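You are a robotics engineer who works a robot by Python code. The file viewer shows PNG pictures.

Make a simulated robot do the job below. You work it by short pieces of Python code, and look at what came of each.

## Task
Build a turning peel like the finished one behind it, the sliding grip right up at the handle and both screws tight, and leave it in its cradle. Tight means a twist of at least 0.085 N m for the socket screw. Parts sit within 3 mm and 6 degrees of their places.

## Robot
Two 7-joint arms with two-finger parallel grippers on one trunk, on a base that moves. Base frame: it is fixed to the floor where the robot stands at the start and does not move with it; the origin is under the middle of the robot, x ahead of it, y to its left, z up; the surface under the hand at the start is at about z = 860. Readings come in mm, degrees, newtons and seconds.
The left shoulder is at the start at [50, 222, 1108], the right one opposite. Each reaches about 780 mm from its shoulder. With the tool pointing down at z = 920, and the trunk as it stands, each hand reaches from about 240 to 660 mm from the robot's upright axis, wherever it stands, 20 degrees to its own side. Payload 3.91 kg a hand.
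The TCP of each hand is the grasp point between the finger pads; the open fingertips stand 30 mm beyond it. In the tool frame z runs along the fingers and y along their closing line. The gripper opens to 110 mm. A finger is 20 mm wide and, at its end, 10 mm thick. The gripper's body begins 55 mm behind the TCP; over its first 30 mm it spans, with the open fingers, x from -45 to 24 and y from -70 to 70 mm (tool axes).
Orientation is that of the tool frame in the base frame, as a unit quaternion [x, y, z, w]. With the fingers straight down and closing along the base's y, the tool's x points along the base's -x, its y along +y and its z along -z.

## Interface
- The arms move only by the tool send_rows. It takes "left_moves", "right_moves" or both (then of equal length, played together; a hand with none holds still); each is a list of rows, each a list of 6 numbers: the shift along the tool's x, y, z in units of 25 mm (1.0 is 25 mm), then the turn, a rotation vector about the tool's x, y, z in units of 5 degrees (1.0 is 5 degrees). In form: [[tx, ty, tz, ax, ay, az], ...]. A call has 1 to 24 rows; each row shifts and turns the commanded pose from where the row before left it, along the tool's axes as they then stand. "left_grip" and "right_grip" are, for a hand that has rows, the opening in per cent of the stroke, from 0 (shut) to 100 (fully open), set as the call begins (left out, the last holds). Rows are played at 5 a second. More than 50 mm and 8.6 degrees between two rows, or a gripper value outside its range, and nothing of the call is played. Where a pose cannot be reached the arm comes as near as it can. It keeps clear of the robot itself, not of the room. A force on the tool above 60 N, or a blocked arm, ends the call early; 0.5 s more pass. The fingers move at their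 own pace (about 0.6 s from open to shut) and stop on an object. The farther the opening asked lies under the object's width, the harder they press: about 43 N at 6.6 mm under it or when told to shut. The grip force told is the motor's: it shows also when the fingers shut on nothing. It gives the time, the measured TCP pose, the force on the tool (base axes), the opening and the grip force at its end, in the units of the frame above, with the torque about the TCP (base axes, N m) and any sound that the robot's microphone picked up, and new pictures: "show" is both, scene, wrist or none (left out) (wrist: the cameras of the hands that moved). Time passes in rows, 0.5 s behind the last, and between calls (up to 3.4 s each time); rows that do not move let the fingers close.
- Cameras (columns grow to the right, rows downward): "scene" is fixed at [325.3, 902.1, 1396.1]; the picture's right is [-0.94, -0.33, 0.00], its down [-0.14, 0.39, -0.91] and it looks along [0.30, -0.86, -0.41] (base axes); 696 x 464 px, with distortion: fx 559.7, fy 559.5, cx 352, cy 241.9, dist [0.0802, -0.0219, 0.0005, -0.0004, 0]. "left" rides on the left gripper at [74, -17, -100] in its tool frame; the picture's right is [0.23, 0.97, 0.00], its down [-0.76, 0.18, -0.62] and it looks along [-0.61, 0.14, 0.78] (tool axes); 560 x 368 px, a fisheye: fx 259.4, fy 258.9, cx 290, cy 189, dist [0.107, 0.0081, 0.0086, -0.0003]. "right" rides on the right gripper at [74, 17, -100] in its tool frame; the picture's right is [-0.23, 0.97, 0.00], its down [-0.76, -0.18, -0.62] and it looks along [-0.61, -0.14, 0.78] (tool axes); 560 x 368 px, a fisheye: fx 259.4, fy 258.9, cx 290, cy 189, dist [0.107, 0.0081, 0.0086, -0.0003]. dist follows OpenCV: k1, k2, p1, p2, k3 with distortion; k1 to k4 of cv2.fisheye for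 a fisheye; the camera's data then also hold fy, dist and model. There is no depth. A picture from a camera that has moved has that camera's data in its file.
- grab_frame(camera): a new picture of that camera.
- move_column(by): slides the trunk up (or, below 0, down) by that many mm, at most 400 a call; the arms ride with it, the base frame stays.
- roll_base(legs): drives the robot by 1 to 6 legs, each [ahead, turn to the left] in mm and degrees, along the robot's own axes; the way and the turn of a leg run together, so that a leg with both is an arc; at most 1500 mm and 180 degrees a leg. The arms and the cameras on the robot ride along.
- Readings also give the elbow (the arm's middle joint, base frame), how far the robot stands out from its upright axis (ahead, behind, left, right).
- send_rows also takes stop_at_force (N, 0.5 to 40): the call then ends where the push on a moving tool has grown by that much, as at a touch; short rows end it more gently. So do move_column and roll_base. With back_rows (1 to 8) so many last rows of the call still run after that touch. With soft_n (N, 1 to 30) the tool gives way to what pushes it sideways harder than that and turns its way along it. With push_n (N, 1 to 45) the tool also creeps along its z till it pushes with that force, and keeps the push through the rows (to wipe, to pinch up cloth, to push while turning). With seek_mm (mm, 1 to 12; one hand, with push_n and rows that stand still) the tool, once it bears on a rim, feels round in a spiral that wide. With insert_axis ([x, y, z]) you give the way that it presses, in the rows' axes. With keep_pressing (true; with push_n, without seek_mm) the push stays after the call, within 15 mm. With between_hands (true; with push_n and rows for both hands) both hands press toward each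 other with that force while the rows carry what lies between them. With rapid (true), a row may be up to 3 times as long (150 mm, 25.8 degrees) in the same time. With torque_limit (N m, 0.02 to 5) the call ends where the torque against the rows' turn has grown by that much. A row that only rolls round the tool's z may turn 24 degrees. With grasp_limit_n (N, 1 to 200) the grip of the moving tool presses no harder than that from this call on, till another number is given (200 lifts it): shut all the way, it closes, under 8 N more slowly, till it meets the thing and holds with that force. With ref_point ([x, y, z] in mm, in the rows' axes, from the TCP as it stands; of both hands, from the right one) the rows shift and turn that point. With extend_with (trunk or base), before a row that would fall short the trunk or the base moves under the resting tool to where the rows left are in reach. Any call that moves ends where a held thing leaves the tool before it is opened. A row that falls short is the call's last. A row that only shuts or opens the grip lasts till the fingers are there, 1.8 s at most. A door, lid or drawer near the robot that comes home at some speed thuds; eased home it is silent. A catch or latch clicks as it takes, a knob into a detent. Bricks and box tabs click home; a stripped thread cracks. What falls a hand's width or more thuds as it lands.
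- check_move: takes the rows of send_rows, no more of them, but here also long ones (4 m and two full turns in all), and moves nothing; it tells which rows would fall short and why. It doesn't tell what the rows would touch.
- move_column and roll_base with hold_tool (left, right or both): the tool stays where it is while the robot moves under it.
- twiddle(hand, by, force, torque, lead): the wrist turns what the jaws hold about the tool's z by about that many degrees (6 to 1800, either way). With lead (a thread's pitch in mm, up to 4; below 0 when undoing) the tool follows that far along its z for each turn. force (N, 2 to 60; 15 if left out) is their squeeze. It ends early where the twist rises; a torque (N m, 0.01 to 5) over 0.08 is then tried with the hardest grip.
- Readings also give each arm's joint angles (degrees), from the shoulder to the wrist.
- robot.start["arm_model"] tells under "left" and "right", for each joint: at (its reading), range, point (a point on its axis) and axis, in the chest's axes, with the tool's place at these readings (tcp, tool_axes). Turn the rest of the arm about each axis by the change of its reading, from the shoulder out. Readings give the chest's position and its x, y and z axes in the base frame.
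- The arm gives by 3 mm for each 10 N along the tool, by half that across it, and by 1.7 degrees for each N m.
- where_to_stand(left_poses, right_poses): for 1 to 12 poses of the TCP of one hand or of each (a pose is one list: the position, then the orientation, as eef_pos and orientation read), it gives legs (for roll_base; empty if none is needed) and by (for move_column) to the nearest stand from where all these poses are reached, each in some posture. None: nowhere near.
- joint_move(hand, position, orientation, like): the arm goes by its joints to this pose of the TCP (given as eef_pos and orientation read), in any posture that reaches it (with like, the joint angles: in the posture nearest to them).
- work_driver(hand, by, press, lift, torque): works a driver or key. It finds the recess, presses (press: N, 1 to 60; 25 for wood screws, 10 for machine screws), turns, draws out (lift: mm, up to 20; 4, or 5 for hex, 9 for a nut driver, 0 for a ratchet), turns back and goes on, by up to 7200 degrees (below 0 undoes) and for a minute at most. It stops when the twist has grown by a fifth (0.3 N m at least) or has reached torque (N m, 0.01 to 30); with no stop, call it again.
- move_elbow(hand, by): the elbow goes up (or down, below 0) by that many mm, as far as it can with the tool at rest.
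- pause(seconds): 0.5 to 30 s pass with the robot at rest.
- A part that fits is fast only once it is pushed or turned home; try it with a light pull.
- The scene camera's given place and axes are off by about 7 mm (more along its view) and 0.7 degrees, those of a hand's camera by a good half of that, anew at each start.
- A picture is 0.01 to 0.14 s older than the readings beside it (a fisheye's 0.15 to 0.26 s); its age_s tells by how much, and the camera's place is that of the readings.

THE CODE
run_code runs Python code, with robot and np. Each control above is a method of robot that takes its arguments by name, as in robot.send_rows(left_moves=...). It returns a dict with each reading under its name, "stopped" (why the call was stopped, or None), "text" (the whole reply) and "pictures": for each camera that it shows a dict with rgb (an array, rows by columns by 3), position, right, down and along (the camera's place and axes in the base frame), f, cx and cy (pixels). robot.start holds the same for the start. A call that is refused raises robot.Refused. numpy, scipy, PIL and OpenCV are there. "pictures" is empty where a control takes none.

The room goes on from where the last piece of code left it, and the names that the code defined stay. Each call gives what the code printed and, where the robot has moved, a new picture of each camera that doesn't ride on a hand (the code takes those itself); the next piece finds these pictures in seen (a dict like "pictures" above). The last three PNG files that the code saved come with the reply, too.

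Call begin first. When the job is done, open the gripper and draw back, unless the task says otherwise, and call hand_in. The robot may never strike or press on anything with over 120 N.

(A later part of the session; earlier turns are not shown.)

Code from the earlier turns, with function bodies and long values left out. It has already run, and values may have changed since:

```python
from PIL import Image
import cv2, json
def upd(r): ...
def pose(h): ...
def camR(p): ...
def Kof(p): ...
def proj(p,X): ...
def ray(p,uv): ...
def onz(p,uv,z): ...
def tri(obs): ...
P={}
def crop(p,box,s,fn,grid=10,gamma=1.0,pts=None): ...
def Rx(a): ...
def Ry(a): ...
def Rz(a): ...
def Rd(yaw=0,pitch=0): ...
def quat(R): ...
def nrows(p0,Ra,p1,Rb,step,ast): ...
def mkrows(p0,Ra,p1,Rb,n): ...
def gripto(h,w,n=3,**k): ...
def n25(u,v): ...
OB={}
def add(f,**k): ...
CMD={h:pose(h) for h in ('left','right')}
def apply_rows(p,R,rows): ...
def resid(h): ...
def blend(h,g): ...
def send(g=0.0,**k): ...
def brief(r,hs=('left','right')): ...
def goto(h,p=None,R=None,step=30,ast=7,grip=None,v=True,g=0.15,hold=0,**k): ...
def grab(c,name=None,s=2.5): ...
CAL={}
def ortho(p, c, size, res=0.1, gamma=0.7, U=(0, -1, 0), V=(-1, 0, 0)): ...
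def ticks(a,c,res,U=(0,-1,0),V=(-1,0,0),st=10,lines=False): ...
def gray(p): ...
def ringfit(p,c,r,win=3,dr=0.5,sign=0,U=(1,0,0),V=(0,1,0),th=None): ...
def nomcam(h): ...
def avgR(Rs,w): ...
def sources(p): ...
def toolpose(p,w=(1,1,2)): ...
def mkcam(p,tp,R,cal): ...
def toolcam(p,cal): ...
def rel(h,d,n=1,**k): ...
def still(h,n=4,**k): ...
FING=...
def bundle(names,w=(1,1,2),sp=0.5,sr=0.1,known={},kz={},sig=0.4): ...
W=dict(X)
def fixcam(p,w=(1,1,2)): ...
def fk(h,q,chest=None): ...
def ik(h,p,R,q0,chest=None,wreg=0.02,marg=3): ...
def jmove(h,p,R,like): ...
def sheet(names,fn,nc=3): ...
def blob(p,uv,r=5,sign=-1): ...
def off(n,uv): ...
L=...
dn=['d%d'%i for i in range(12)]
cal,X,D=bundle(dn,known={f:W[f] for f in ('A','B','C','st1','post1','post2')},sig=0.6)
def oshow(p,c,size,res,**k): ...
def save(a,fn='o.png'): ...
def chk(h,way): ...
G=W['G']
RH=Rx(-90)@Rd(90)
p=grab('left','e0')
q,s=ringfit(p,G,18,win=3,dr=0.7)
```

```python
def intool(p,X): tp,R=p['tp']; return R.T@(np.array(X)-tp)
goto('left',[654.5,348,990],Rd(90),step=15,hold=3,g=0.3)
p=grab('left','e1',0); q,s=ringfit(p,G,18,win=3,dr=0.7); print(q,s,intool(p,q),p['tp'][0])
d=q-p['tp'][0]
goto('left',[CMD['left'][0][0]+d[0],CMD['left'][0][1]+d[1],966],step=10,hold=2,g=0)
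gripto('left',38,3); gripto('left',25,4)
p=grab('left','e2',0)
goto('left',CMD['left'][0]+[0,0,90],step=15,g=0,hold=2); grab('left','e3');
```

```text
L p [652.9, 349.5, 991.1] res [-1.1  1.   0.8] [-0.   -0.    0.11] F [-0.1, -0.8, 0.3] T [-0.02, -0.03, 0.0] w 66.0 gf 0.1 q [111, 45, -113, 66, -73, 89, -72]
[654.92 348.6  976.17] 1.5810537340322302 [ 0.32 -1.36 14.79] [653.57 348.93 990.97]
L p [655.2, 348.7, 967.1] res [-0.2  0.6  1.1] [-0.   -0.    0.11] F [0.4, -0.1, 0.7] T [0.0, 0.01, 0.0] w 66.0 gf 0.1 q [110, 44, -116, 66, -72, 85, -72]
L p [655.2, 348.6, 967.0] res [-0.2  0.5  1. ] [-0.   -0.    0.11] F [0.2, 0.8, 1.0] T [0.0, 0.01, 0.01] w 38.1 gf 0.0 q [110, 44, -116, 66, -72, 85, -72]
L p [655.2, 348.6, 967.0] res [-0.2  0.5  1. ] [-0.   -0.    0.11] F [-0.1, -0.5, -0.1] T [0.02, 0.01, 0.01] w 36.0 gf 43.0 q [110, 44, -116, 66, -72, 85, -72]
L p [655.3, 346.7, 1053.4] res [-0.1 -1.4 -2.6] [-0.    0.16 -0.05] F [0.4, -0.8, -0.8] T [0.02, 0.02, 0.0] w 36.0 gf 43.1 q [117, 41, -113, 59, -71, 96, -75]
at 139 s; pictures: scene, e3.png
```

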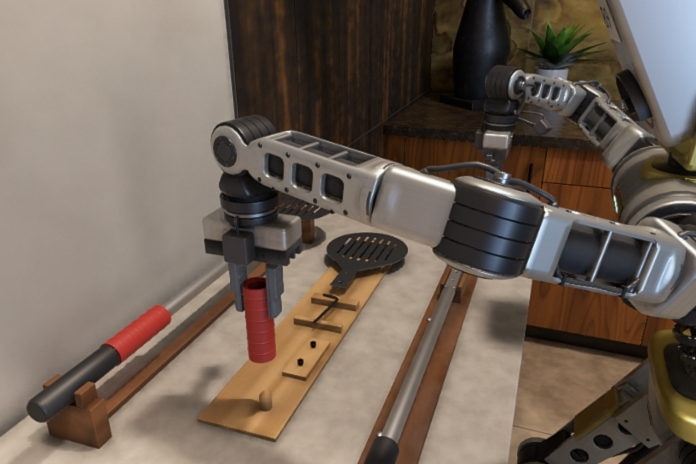

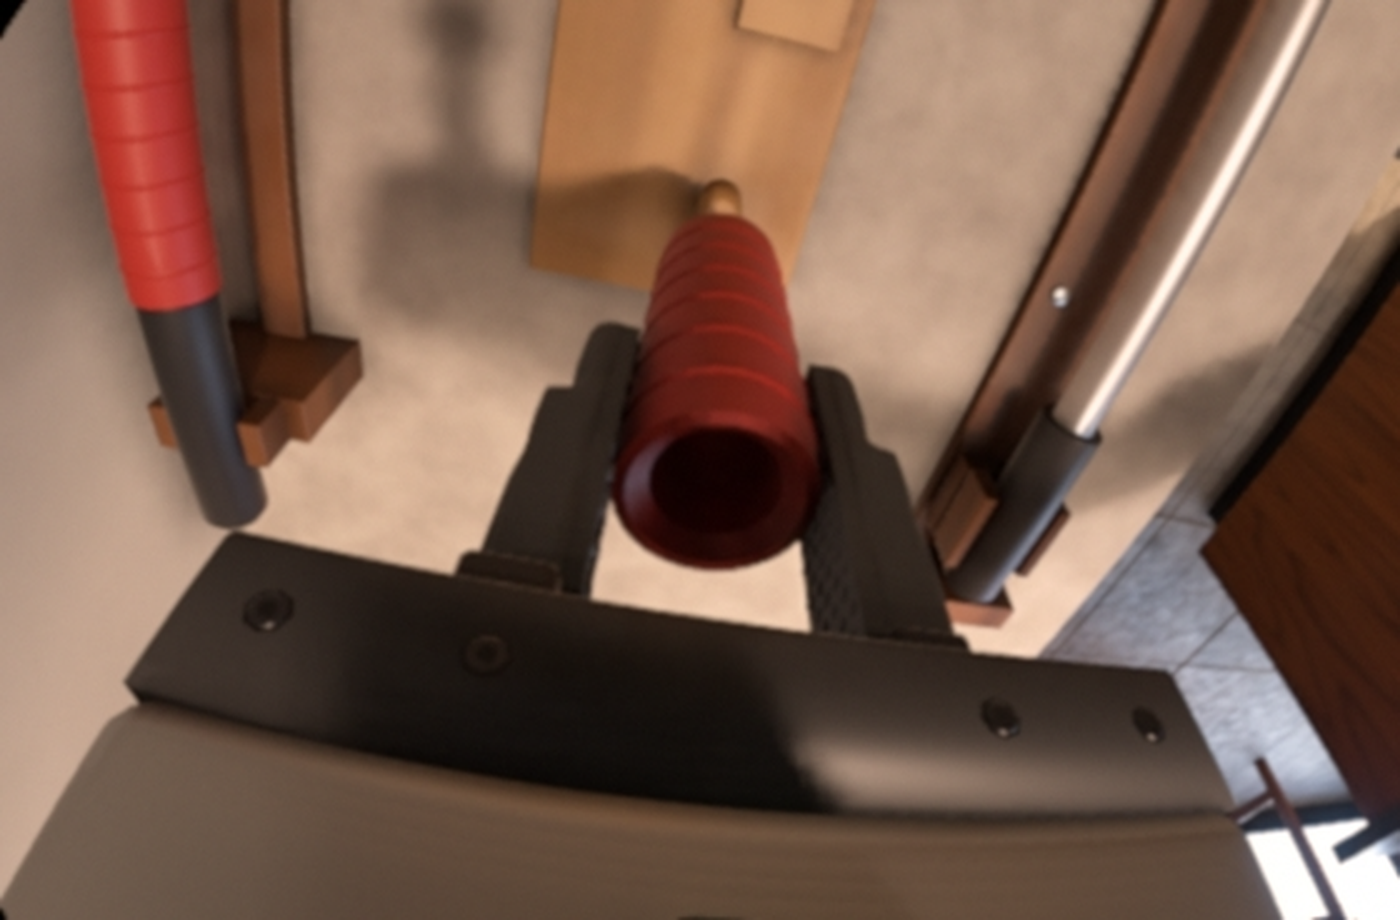

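```python
goto('left',[560,230,1070],Rx(-30)@Rd(90)); goto('left',[520,70,1040],RH,hold=2)
goto('right',[500,-170,1080],Rd(60)); 
goto('right',[520,-110,1080],Rd(60,15),hold=2); grab('right','h0'); grab('left','e4');
```

```text
L p [558.3, 230.4, 1069.7] res [-1.4  0.3 -0.3] [-0.07  0.03 -0.15] F [0.5, 0.5, -0.8] T [0.03, 0.0, 0.0] w 36.0 gf 42.9 q [118, 59, -103, 93, -51, 83, -56]
L p [519.4, 68.5, 1040.9] res [-0.5 -1.3  0.8] [ 0.  0. -0.] F [0.0, 0.4, -1.1] T [0.01, 0.02, -0.02] w 36.0 gf 42.2 q [76, 60, -85, 110, -4, 39, -97]
R p [501.6, -169.7, 1081.8] res [1.4 0.3 1.5] [-0.08 -0.05 -0.13] F [0.3, 0.8, 0.2] T [-0.01, -0.01, 0.0] w 109.9 gf 0.0 q [106, 43, -77, 106, -71, 109, -172]
R p [521.3, -110.1, 1081.5] res [ 1.1 -0.1  1.3] [ 0.1   0.18 -0.05] F [0.1, -0.9, -0.1] T [-0.04, -0.03, -0.01] w 109.9 gf 0.0 q [102, 40, -73, 107, -76, 96, -169]
at 147 s; pictures: scene, h0.png, e4.png
```

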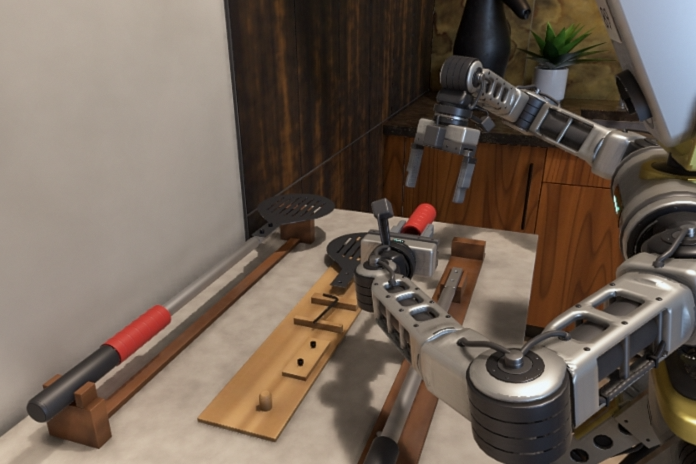

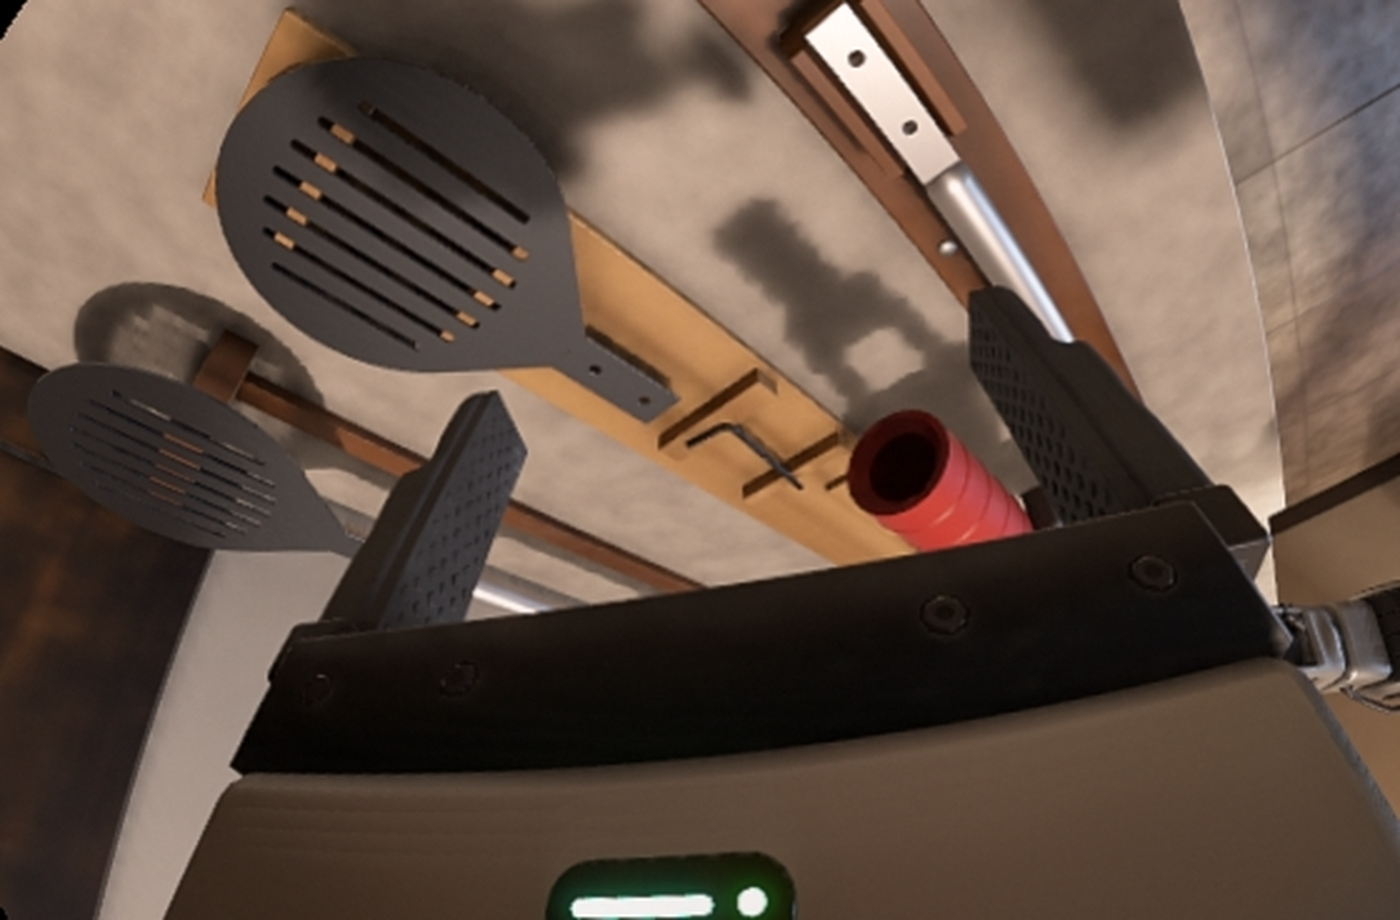

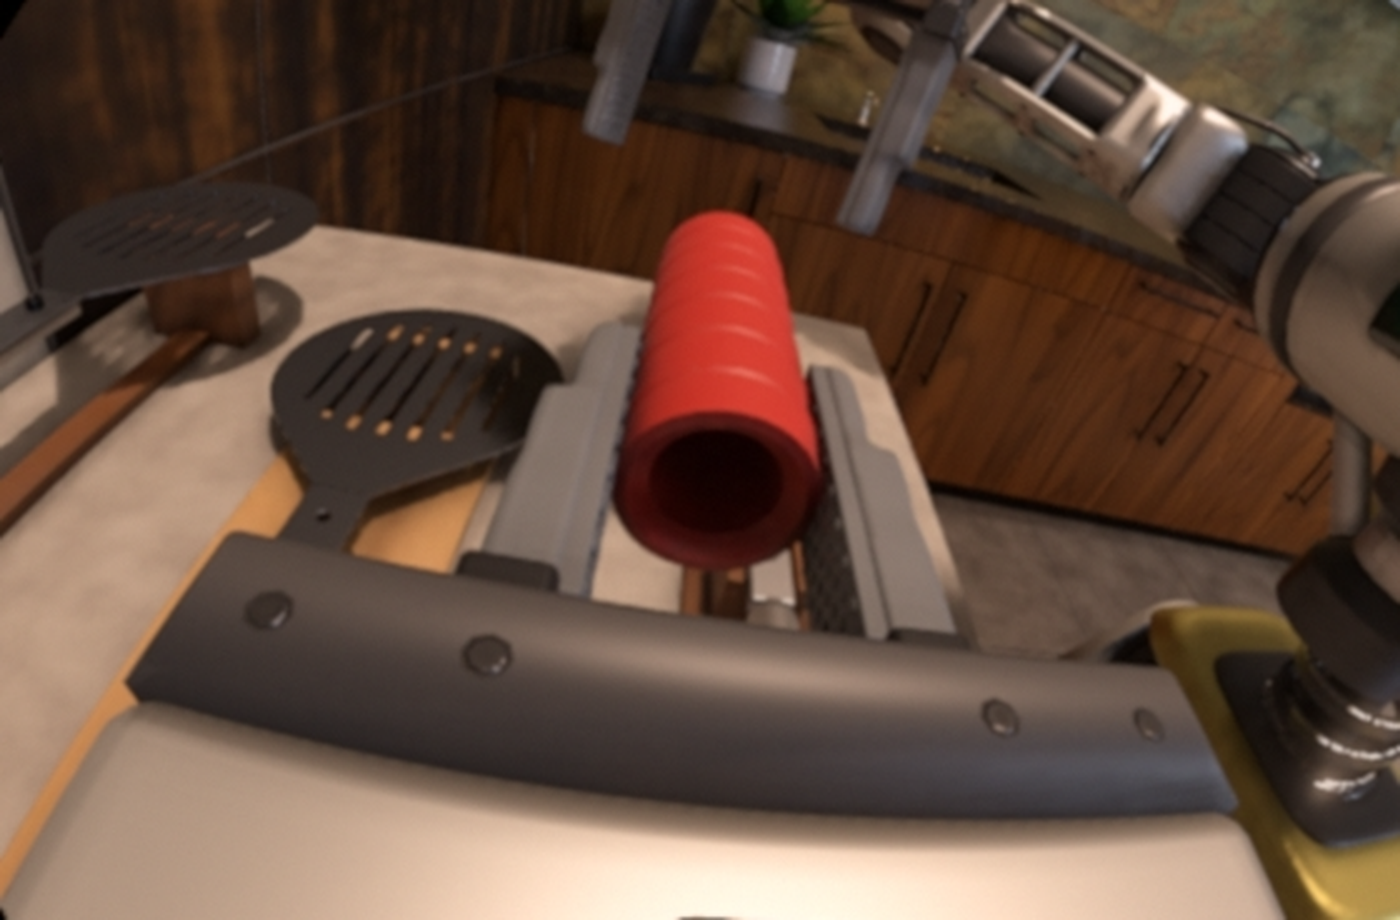

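```python
goto('right',[520,-60,1130],Rd(-30)); goto('right',[520,18,1110],Rd(-90),grip=55,hold=3,g=0.3)
p=grab('right','h1')
def cylpts(c,ax,r,n=36):
    ax=np.array(ax,float);ax/=np.linalg.norm(ax);U=np.cross(ax,[0.3,0.2,1]);U/=np.linalg.norm(U);V=np.cross(ax,U);t=np.linspace(0,2*np.pi,n,endpoint=False)
    return np.array(c)+r*(np.cos(t)[:,None]*U+np.sin(t)[:,None]*V)
def overlay(p,pts,fn,s=2.5,box=None,gamma=0.8):
    box=box or (0,0,p['rgb'].shape[1],p['rgb'].shape[0]); x0,y0,x1,y1=box
    a=cv2.resize((255*(p['rgb'][y0:y1,x0:x1]/255.)**gamma).astype(np.uint8),None,fx=s,fy=s,interpolation=cv2.INTER_CUBIC)
    for q in proj(p,pts): cv2.circle(a,(int((q[0]-x0+.5)*s),int((q[1]-y0+.5)*s)),1,(0,255,0),-1)
    if fn: save(a,fn)
    return a
lp,lR=CMD['left']
pts=np.vstack([cylpts(lp+lR@[0,0,z],lR[:,2],18) for z in (-9.5,100.5)])
overlay(p,pts,'h1.png'); overlay(P['h0'],pts,'a.png',6,(300,130,440,240));
```

```text
R p [522.3, -59.2, 1130.1] res [2.  0.7 0.1] [ 0.03  0.09 -0.11] F [-0.2, 0.1, 0.1] T [-0.01, 0.05, -0.02] w 109.9 gf 0.0 q [119, 22, -87, 88, -63, 104, -80]
R p [520.3, 17.7, 1110.4] res [ 0.2 -0.2  0.3] [-0.06 -0.17  0.17] F [1.0, 0.3, 0.2] T [0.05, -0.01, -0.05] w 60.7 gf 0.0 q [124, 8, -97, 80, -57, 94, -20]
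at 152 s; pictures: scene, h1.png, a.png
```

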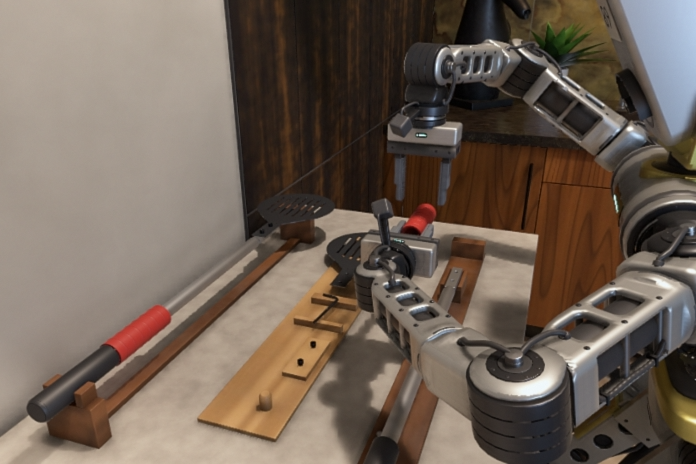

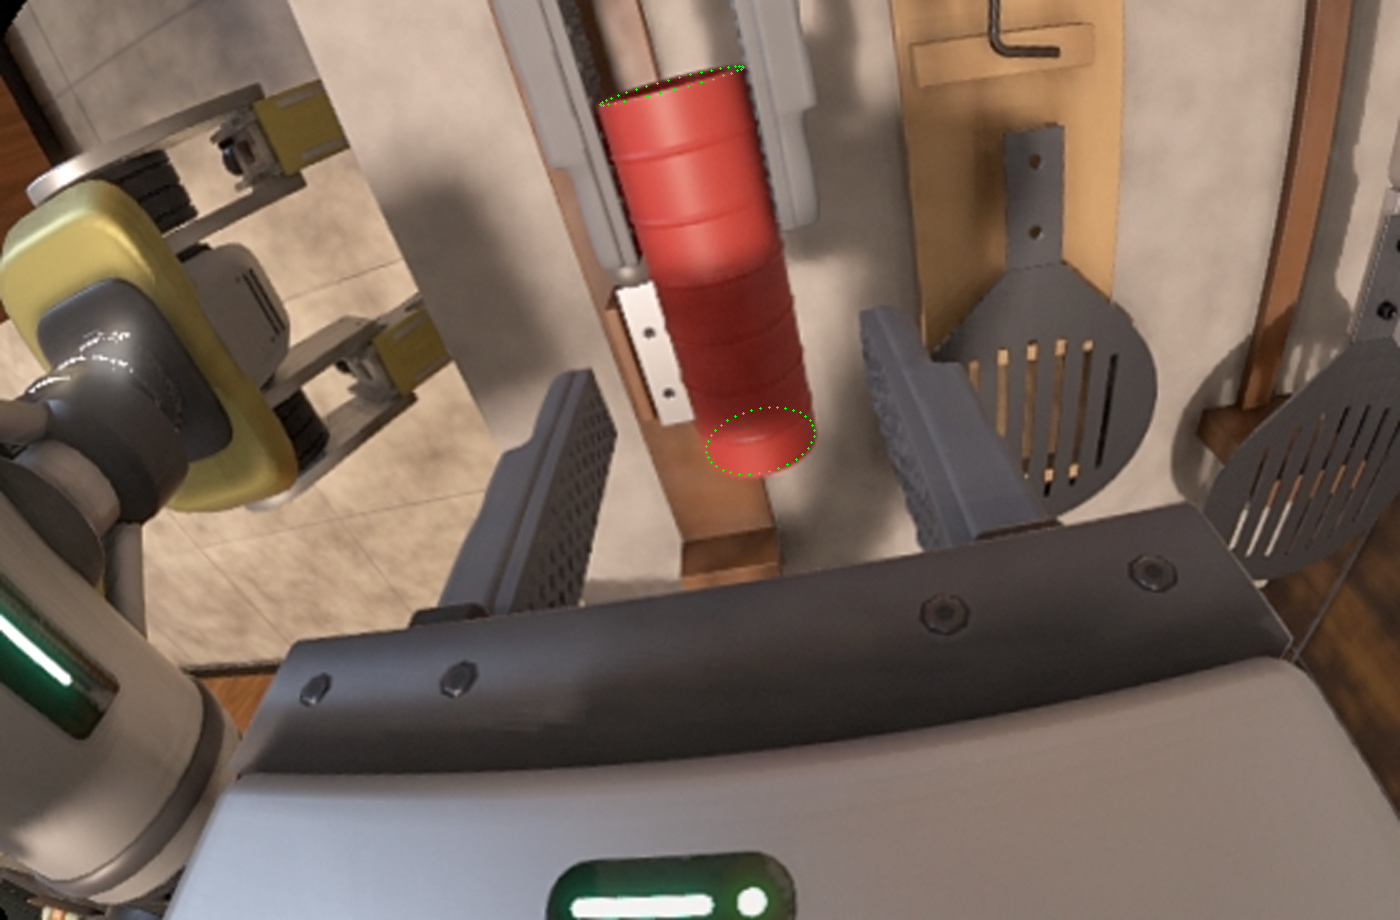

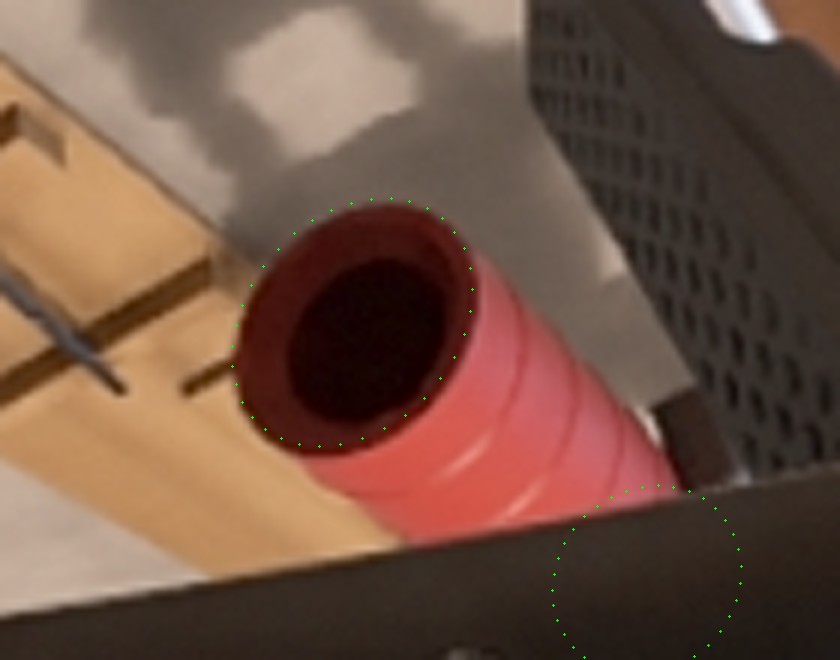

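```python
goto('right',[520,21,1053],Rd(-90),step=12,hold=2,g=0)
gripto('right',38,3); r=gripto('right',25,4); brief(r,('left',))
assert 33<r['right_grip_width']<38
gripto('left',60,3)
goto('left',[520,160,1040],step=15,hold=2)
p=grab('right','h2'); pl=grab('left','e5')
TUBE=dict(m=np.array([58.5,0,13.]),ax=np.array([1.,0,0]))
rp,rR=CMD['right']
pts=np.vstack([cylpts(rp+rR@(TUBE['m']-TUBE['ax']*z),rR@TUBE['ax'],18) for z in (0,110)])
overlay(p,pts,'h2.png'); overlay(pl,pts,'e5.png',6,(220,30,380,160));
```

```text
R p [519.5, 20.2, 1054.0] res [-0.5 -0.8  1. ] [-0.08 -0.24  0.24] F [0.3, 0.1, -1.2] T [-0.01, 0.02, -0.03] w 60.7 gf 0.0 q [119, 9, -100, 86, -62, 88, -16]
R p [519.5, 20.4, 1054.0] res [-0.5 -0.6  1. ] [-0.08 -0.24  0.24] F [-0.4, 0.5, 0.5] T [0.03, -0.01, -0.01] w 37.3 gf 0.1 q [119, 9, -100, 86, -62, 88, -16]
R p [519.6, 20.4, 1054.0] res [-0.4 -0.6  1. ] [-0.08 -0.24  0.24] F [0.7, -0.6, 0.1] T [-0.01, 0.02, -0.01] w 36.1 gf 43.1 q [119, 9, -100, 86, -62, 88, -16]
L p [519.4, 68.6, 1040.7] res [-0.5 -1.2  0.6] [ 0.11  0.   -0.34] F [-0.5, 0.0, -1.0] T [0.04, -0.01, 0.0] w 36.0 gf 43.8 q [76, 60, -85, 110, -4, 39, -97]
L p [519.4, 68.6, 1040.8] res [-0.5 -1.2  0.7] [ 0.11  0.   -0.11] F [-0.1, 0.1, 0.0] T [0.02, 0.04, -0.01] w 60.3 gf 0.0 q [76, 60, -85, 110, -4, 39, -97]
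L p [521.7, 161.2, 1040.6] res [1.4 1.  0.5] [ 0.  0. -0.] F [-0.6, -0.2, -0.3] T [0.0, 0.03, 0.0] w 60.3 gf 0.1 q [76, 71, -85, 105, -2, 56, -98]
at 159 s; pictures: scene, h2.png, e5.png
```

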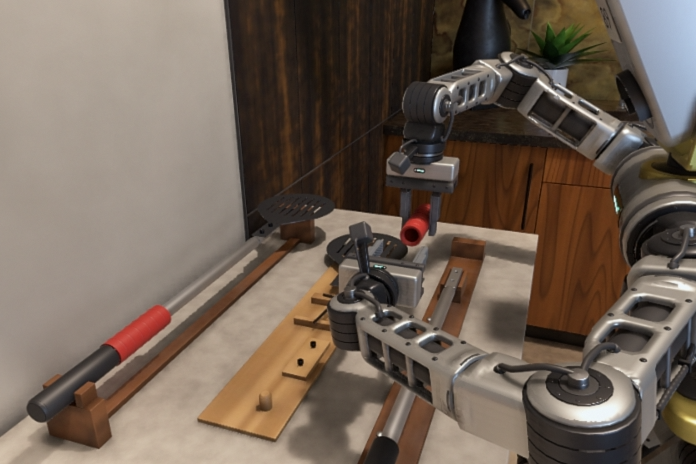

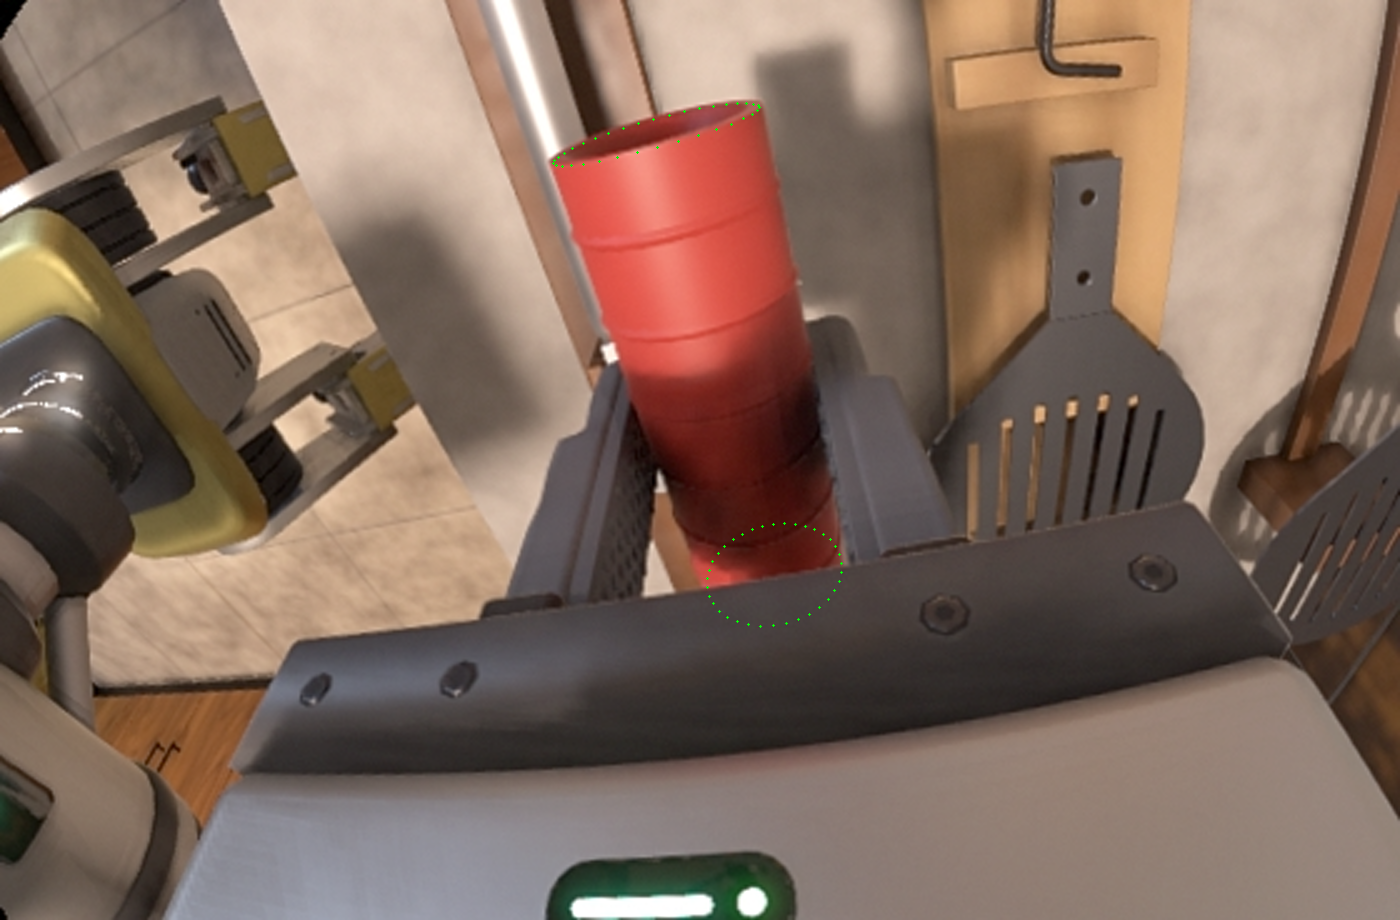

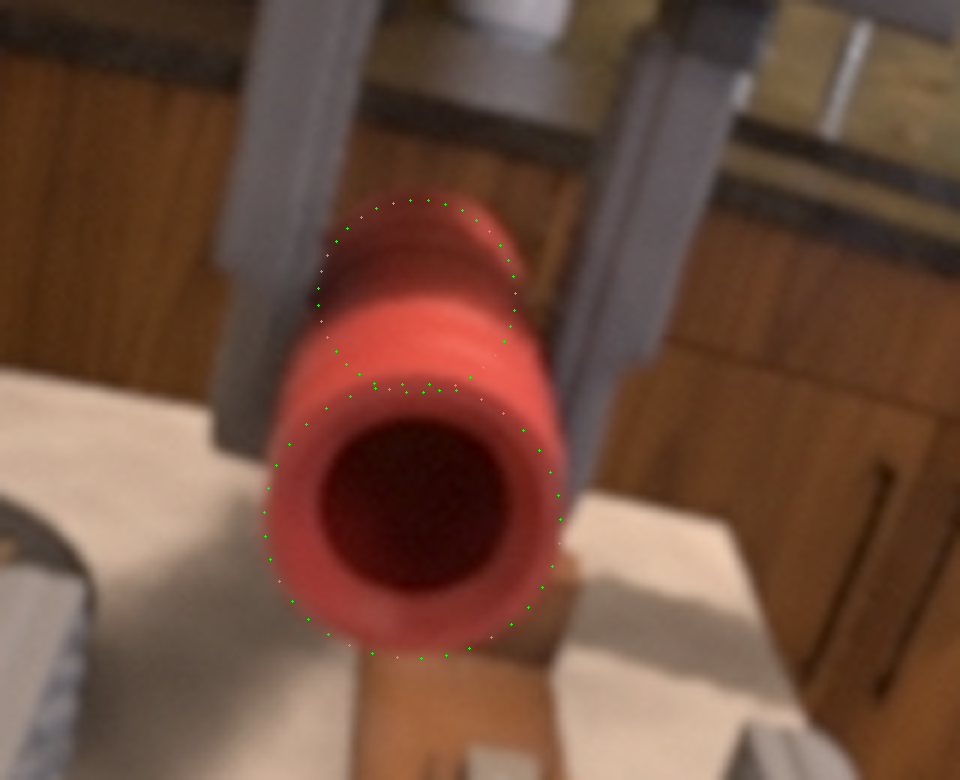

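```python
TUBE['m']=np.array([58.8,0,12.5])
goto('right',[465,-220,1050],Rd(-90))
goto('left',[490,230,1050],Rx(-40)@Rd(90)); goto('left',[465,255,990],Rd(90),grip=50,hold=2,g=0.3)
goto('left',[465.3,255,945],Rd(90),hold=3,g=0.3); p=grab('left','e6',0)
save(oshow(p,(465,245,902),(160,70),0.125))
```

```text
R p [464.1, -216.8, 1051.0] res [-0.8  2.7  0.8] [ 0.   -0.    0.28] F [0.2, 0.0, -0.2] T [0.01, -0.01, -0.04] w 36.1 gf 42.8 q [126, 56, -104, 119, -65, 95, -29]
L p [490.6, 230.0, 1050.0] res [0.5 0.  0. ] [ 0.05  0.04 -0.09] F [1.1, 0.4, 0.7] T [0.0, -0.04, 0.01] w 60.3 gf 0.1 q [101, 75, -85, 111, -50, 78, -53]
L p [464.7, 255.7, 990.0] res [-0.2  0.5  0. ] [-0.   -0.11  0.11] F [0.4, 0.0, 0.7] T [0.01, 0.0, 0.03] w 55.3 gf 0.0 q [110, 66, -97, 123, -77, 95, -33]
L p [464.5, 255.9, 944.7] res [-0.6  0.6 -0.2] [-0.11 -0.11  0.11] F [-0.7, -0.1, -0.7] T [0.01, 0.0, -0.02] w 55.3 gf 0.1 q [104, 67, -99, 125, -84, 90, -32]
at 166 s; pictures: scene, o.png
```

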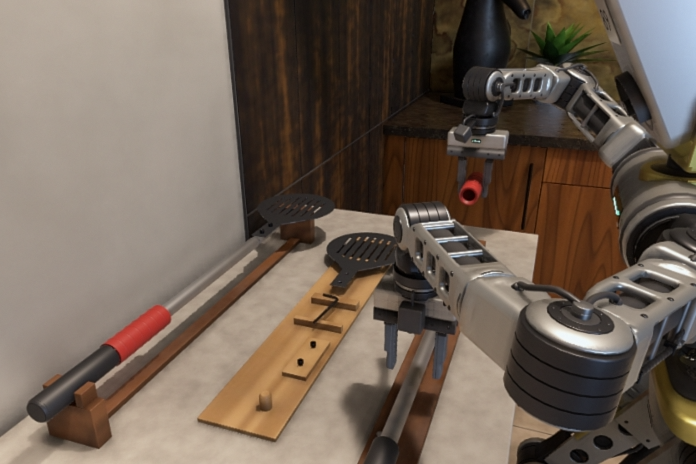

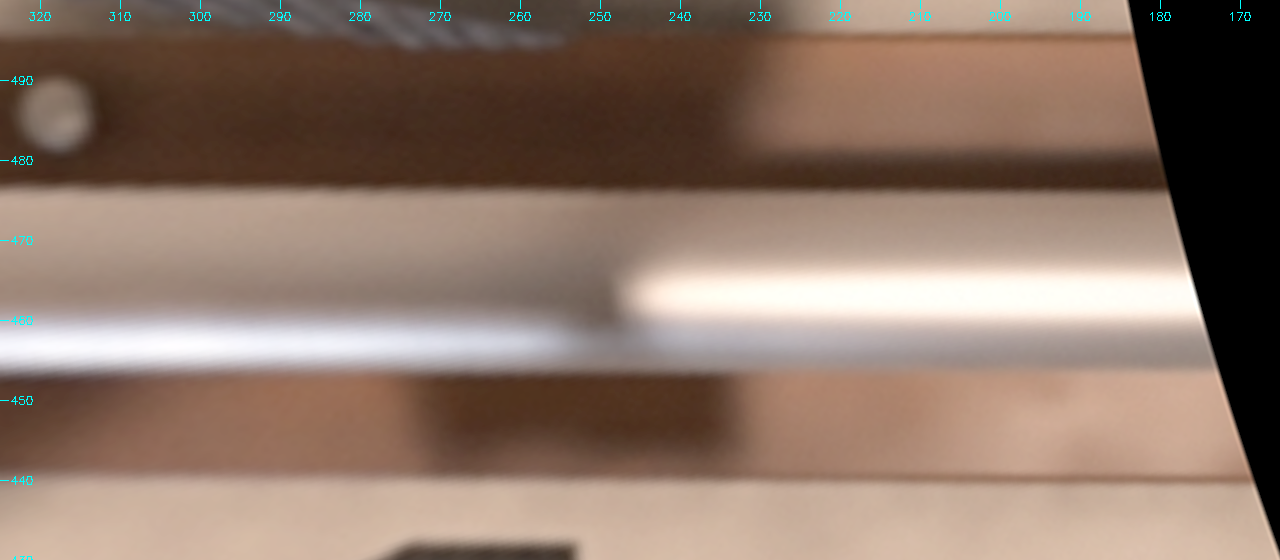

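```python
def ft(h,t=1.5):
    r=upd(robot.pause(seconds=t)); return np.array(r[h+'_force']),np.array(r[h+'_ft_torque'])
def ftm(h,n=4):
    a=[np.r_[ft(h,0.5)] for i in range(n)]; return np.mean(a,0)
goto('left',[465.3,255,910],step=10,hold=2,g=0)
b0=ftm('left'); print(b0)
gripto('left',25,3); gripto('left',10,4); print(ftm('left')-b0)
SH0=CMD['left']
goto('left',[465.3,254,918],step=3,hold=2,g=0); print(ftm('left',6)-b0)
grab('left','e7');
```

```text
L p [465.3, 253.5, 910.1] res [ 0.  -1.5  0.1] [-0.11  0.05  0.11] F [-0.4, 0.0, 0.4] T [0.01, -0.02, 0.0] w 55.3 gf 0.0 q [100, 67, -101, 125, -89, 86, -32]
[-0.35  0.17 -0.33  0.01  0.02  0.02]
L p [465.3, 253.5, 910.3] res [ 0.  -1.5  0.3] [-0.11 -0.11 -0.05] F [-0.4, -0.9, -0.6] T [0.01, 0.0, 0.02] w 25.3 gf 0.2 q [100, 67, -101, 125, -89, 86, -32]
L p [465.1, 253.4, 910.4] res [-0.2 -1.6  0.4] [-0.11 -0.11 -0.05] F [-1.8, -0.2, 0.8] T [0.04, 0.02, -0.02] w 21.4 gf 42.6 q [100, 67, -101, 125, -89, 86, -32]
[-1.12 -1.02  0.33 -0.02 -0.03 -0.03]
L p [466.8, 253.3, 917.1] res [ 1.5 -0.7 -0.9] [-0.03 -0.03  0.19] F [-0.1, -0.1, -3.9] T [-0.05, 0.02, 0.1] w 21.4 gf 42.4 q [100, 66, -101, 125, -87, 86, -32]
[-0.25 -0.32 -2.66 -0.08 -0.01  0.06]
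at 178 s; pictures: scene, e7.png
```

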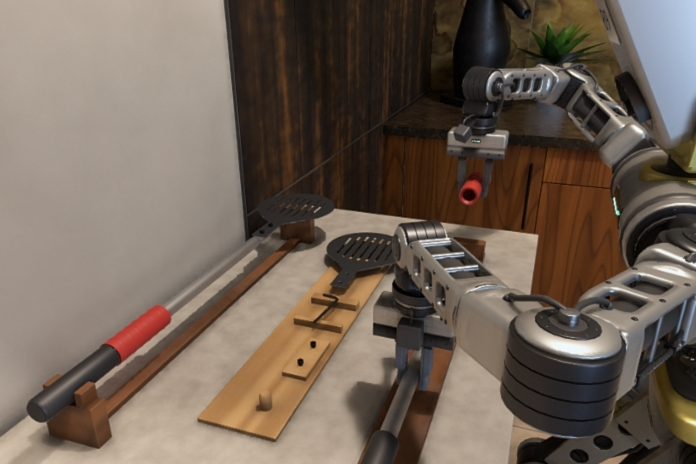

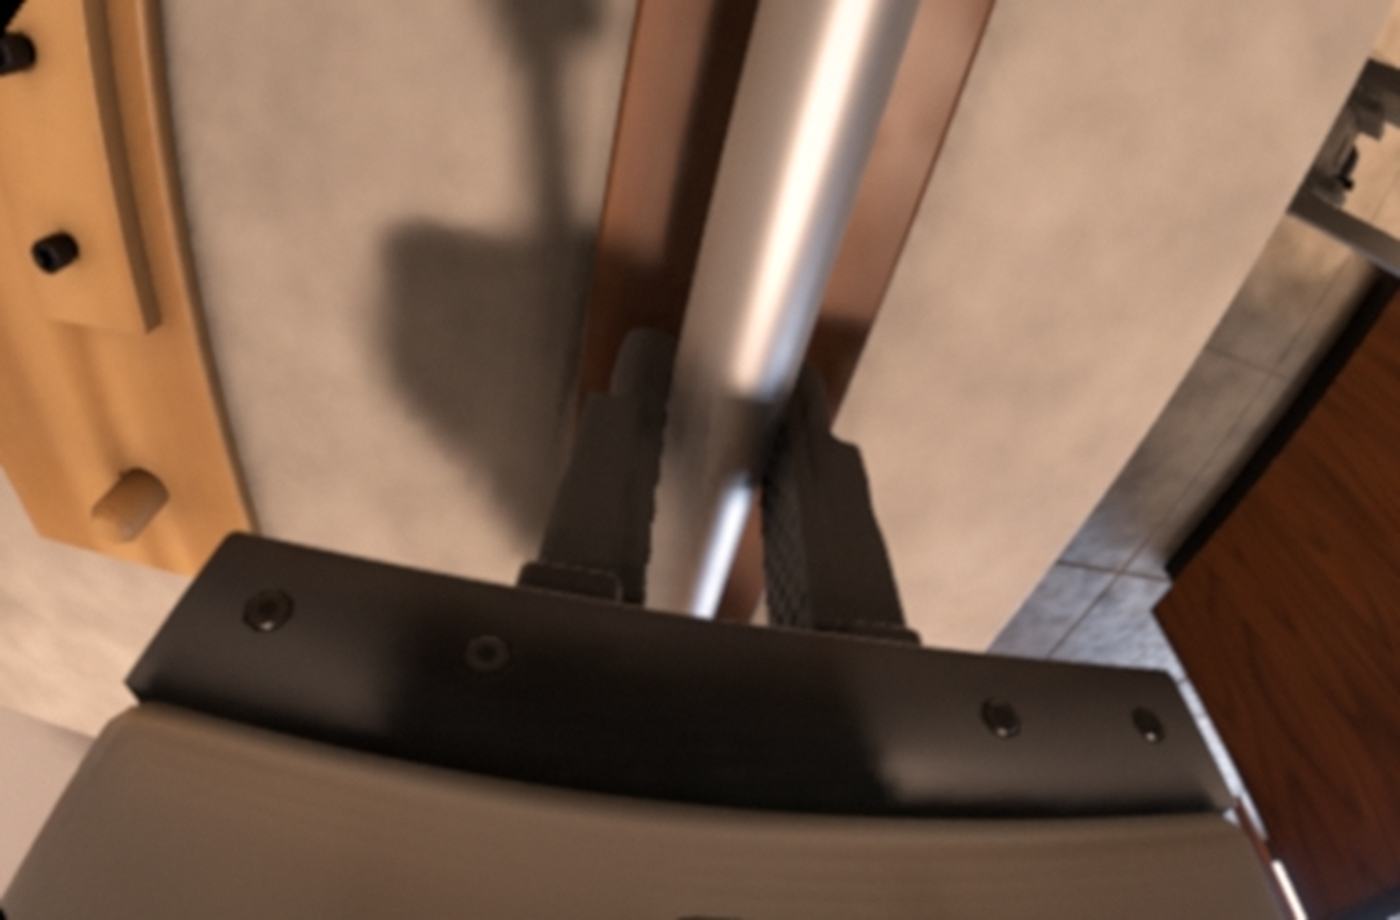

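```python
goto('left',[465.3,251,965],step=6,hold=2,g=0); print(ftm('left',6)-b0)
goto('right',[500,-130,1040],Rd(-90),hold=2); grab('right','h3')
goto('right',[430,-110,1030],Rd(-60),hold=2); grab('right','h4')
goto('right',[440,-100,1030],Rd(0),hold=2); grab('right','h5');
```

```text
L p [464.8, 249.4, 964.9] res [-0.5 -1.6 -0.1] [-0.19 -0.19 -0.05] F [0.0, 0.6, -3.0] T [-0.06, -0.02, 0.02] w 21.4 gf 43.3 q [104, 66, -96, 124, -81, 92, -32]
[ 0.18 -0.14 -2.66 -0.09 -0.   -0.02]
R p [499.7, -131.4, 1039.3] res [-0.3 -1.2 -0.6] [ 0.   -0.    0.21] F [0.9, -0.5, 0.3] T [0.02, 0.01, 0.01] w 36.1 gf 42.6 q [120, 38, -103, 109, -66, 89, -22]
R p [426.0, -111.3, 1029.7] res [-3.4 -1.1 -0.3] [-0.05 -0.08 -0.  ] F [-1.1, -0.1, -0.1] T [0.03, -0.02, 0.04] w 36.1 gf 43.4 q [120, 39, -98, 124, -64, 87, -38]
R p [439.9, -99.3, 1029.8] res [-0.1  0.6 -0.2] [-0.   0.  -0.1] F [-0.5, 0.0, -0.6] T [0.01, 0.01, 0.02] w 36.1 gf 43.0 q [113, 36, -91, 120, -67, 92, -96]
at 188 s; pictures: scene, h3.png, h4.png, h5.png
```

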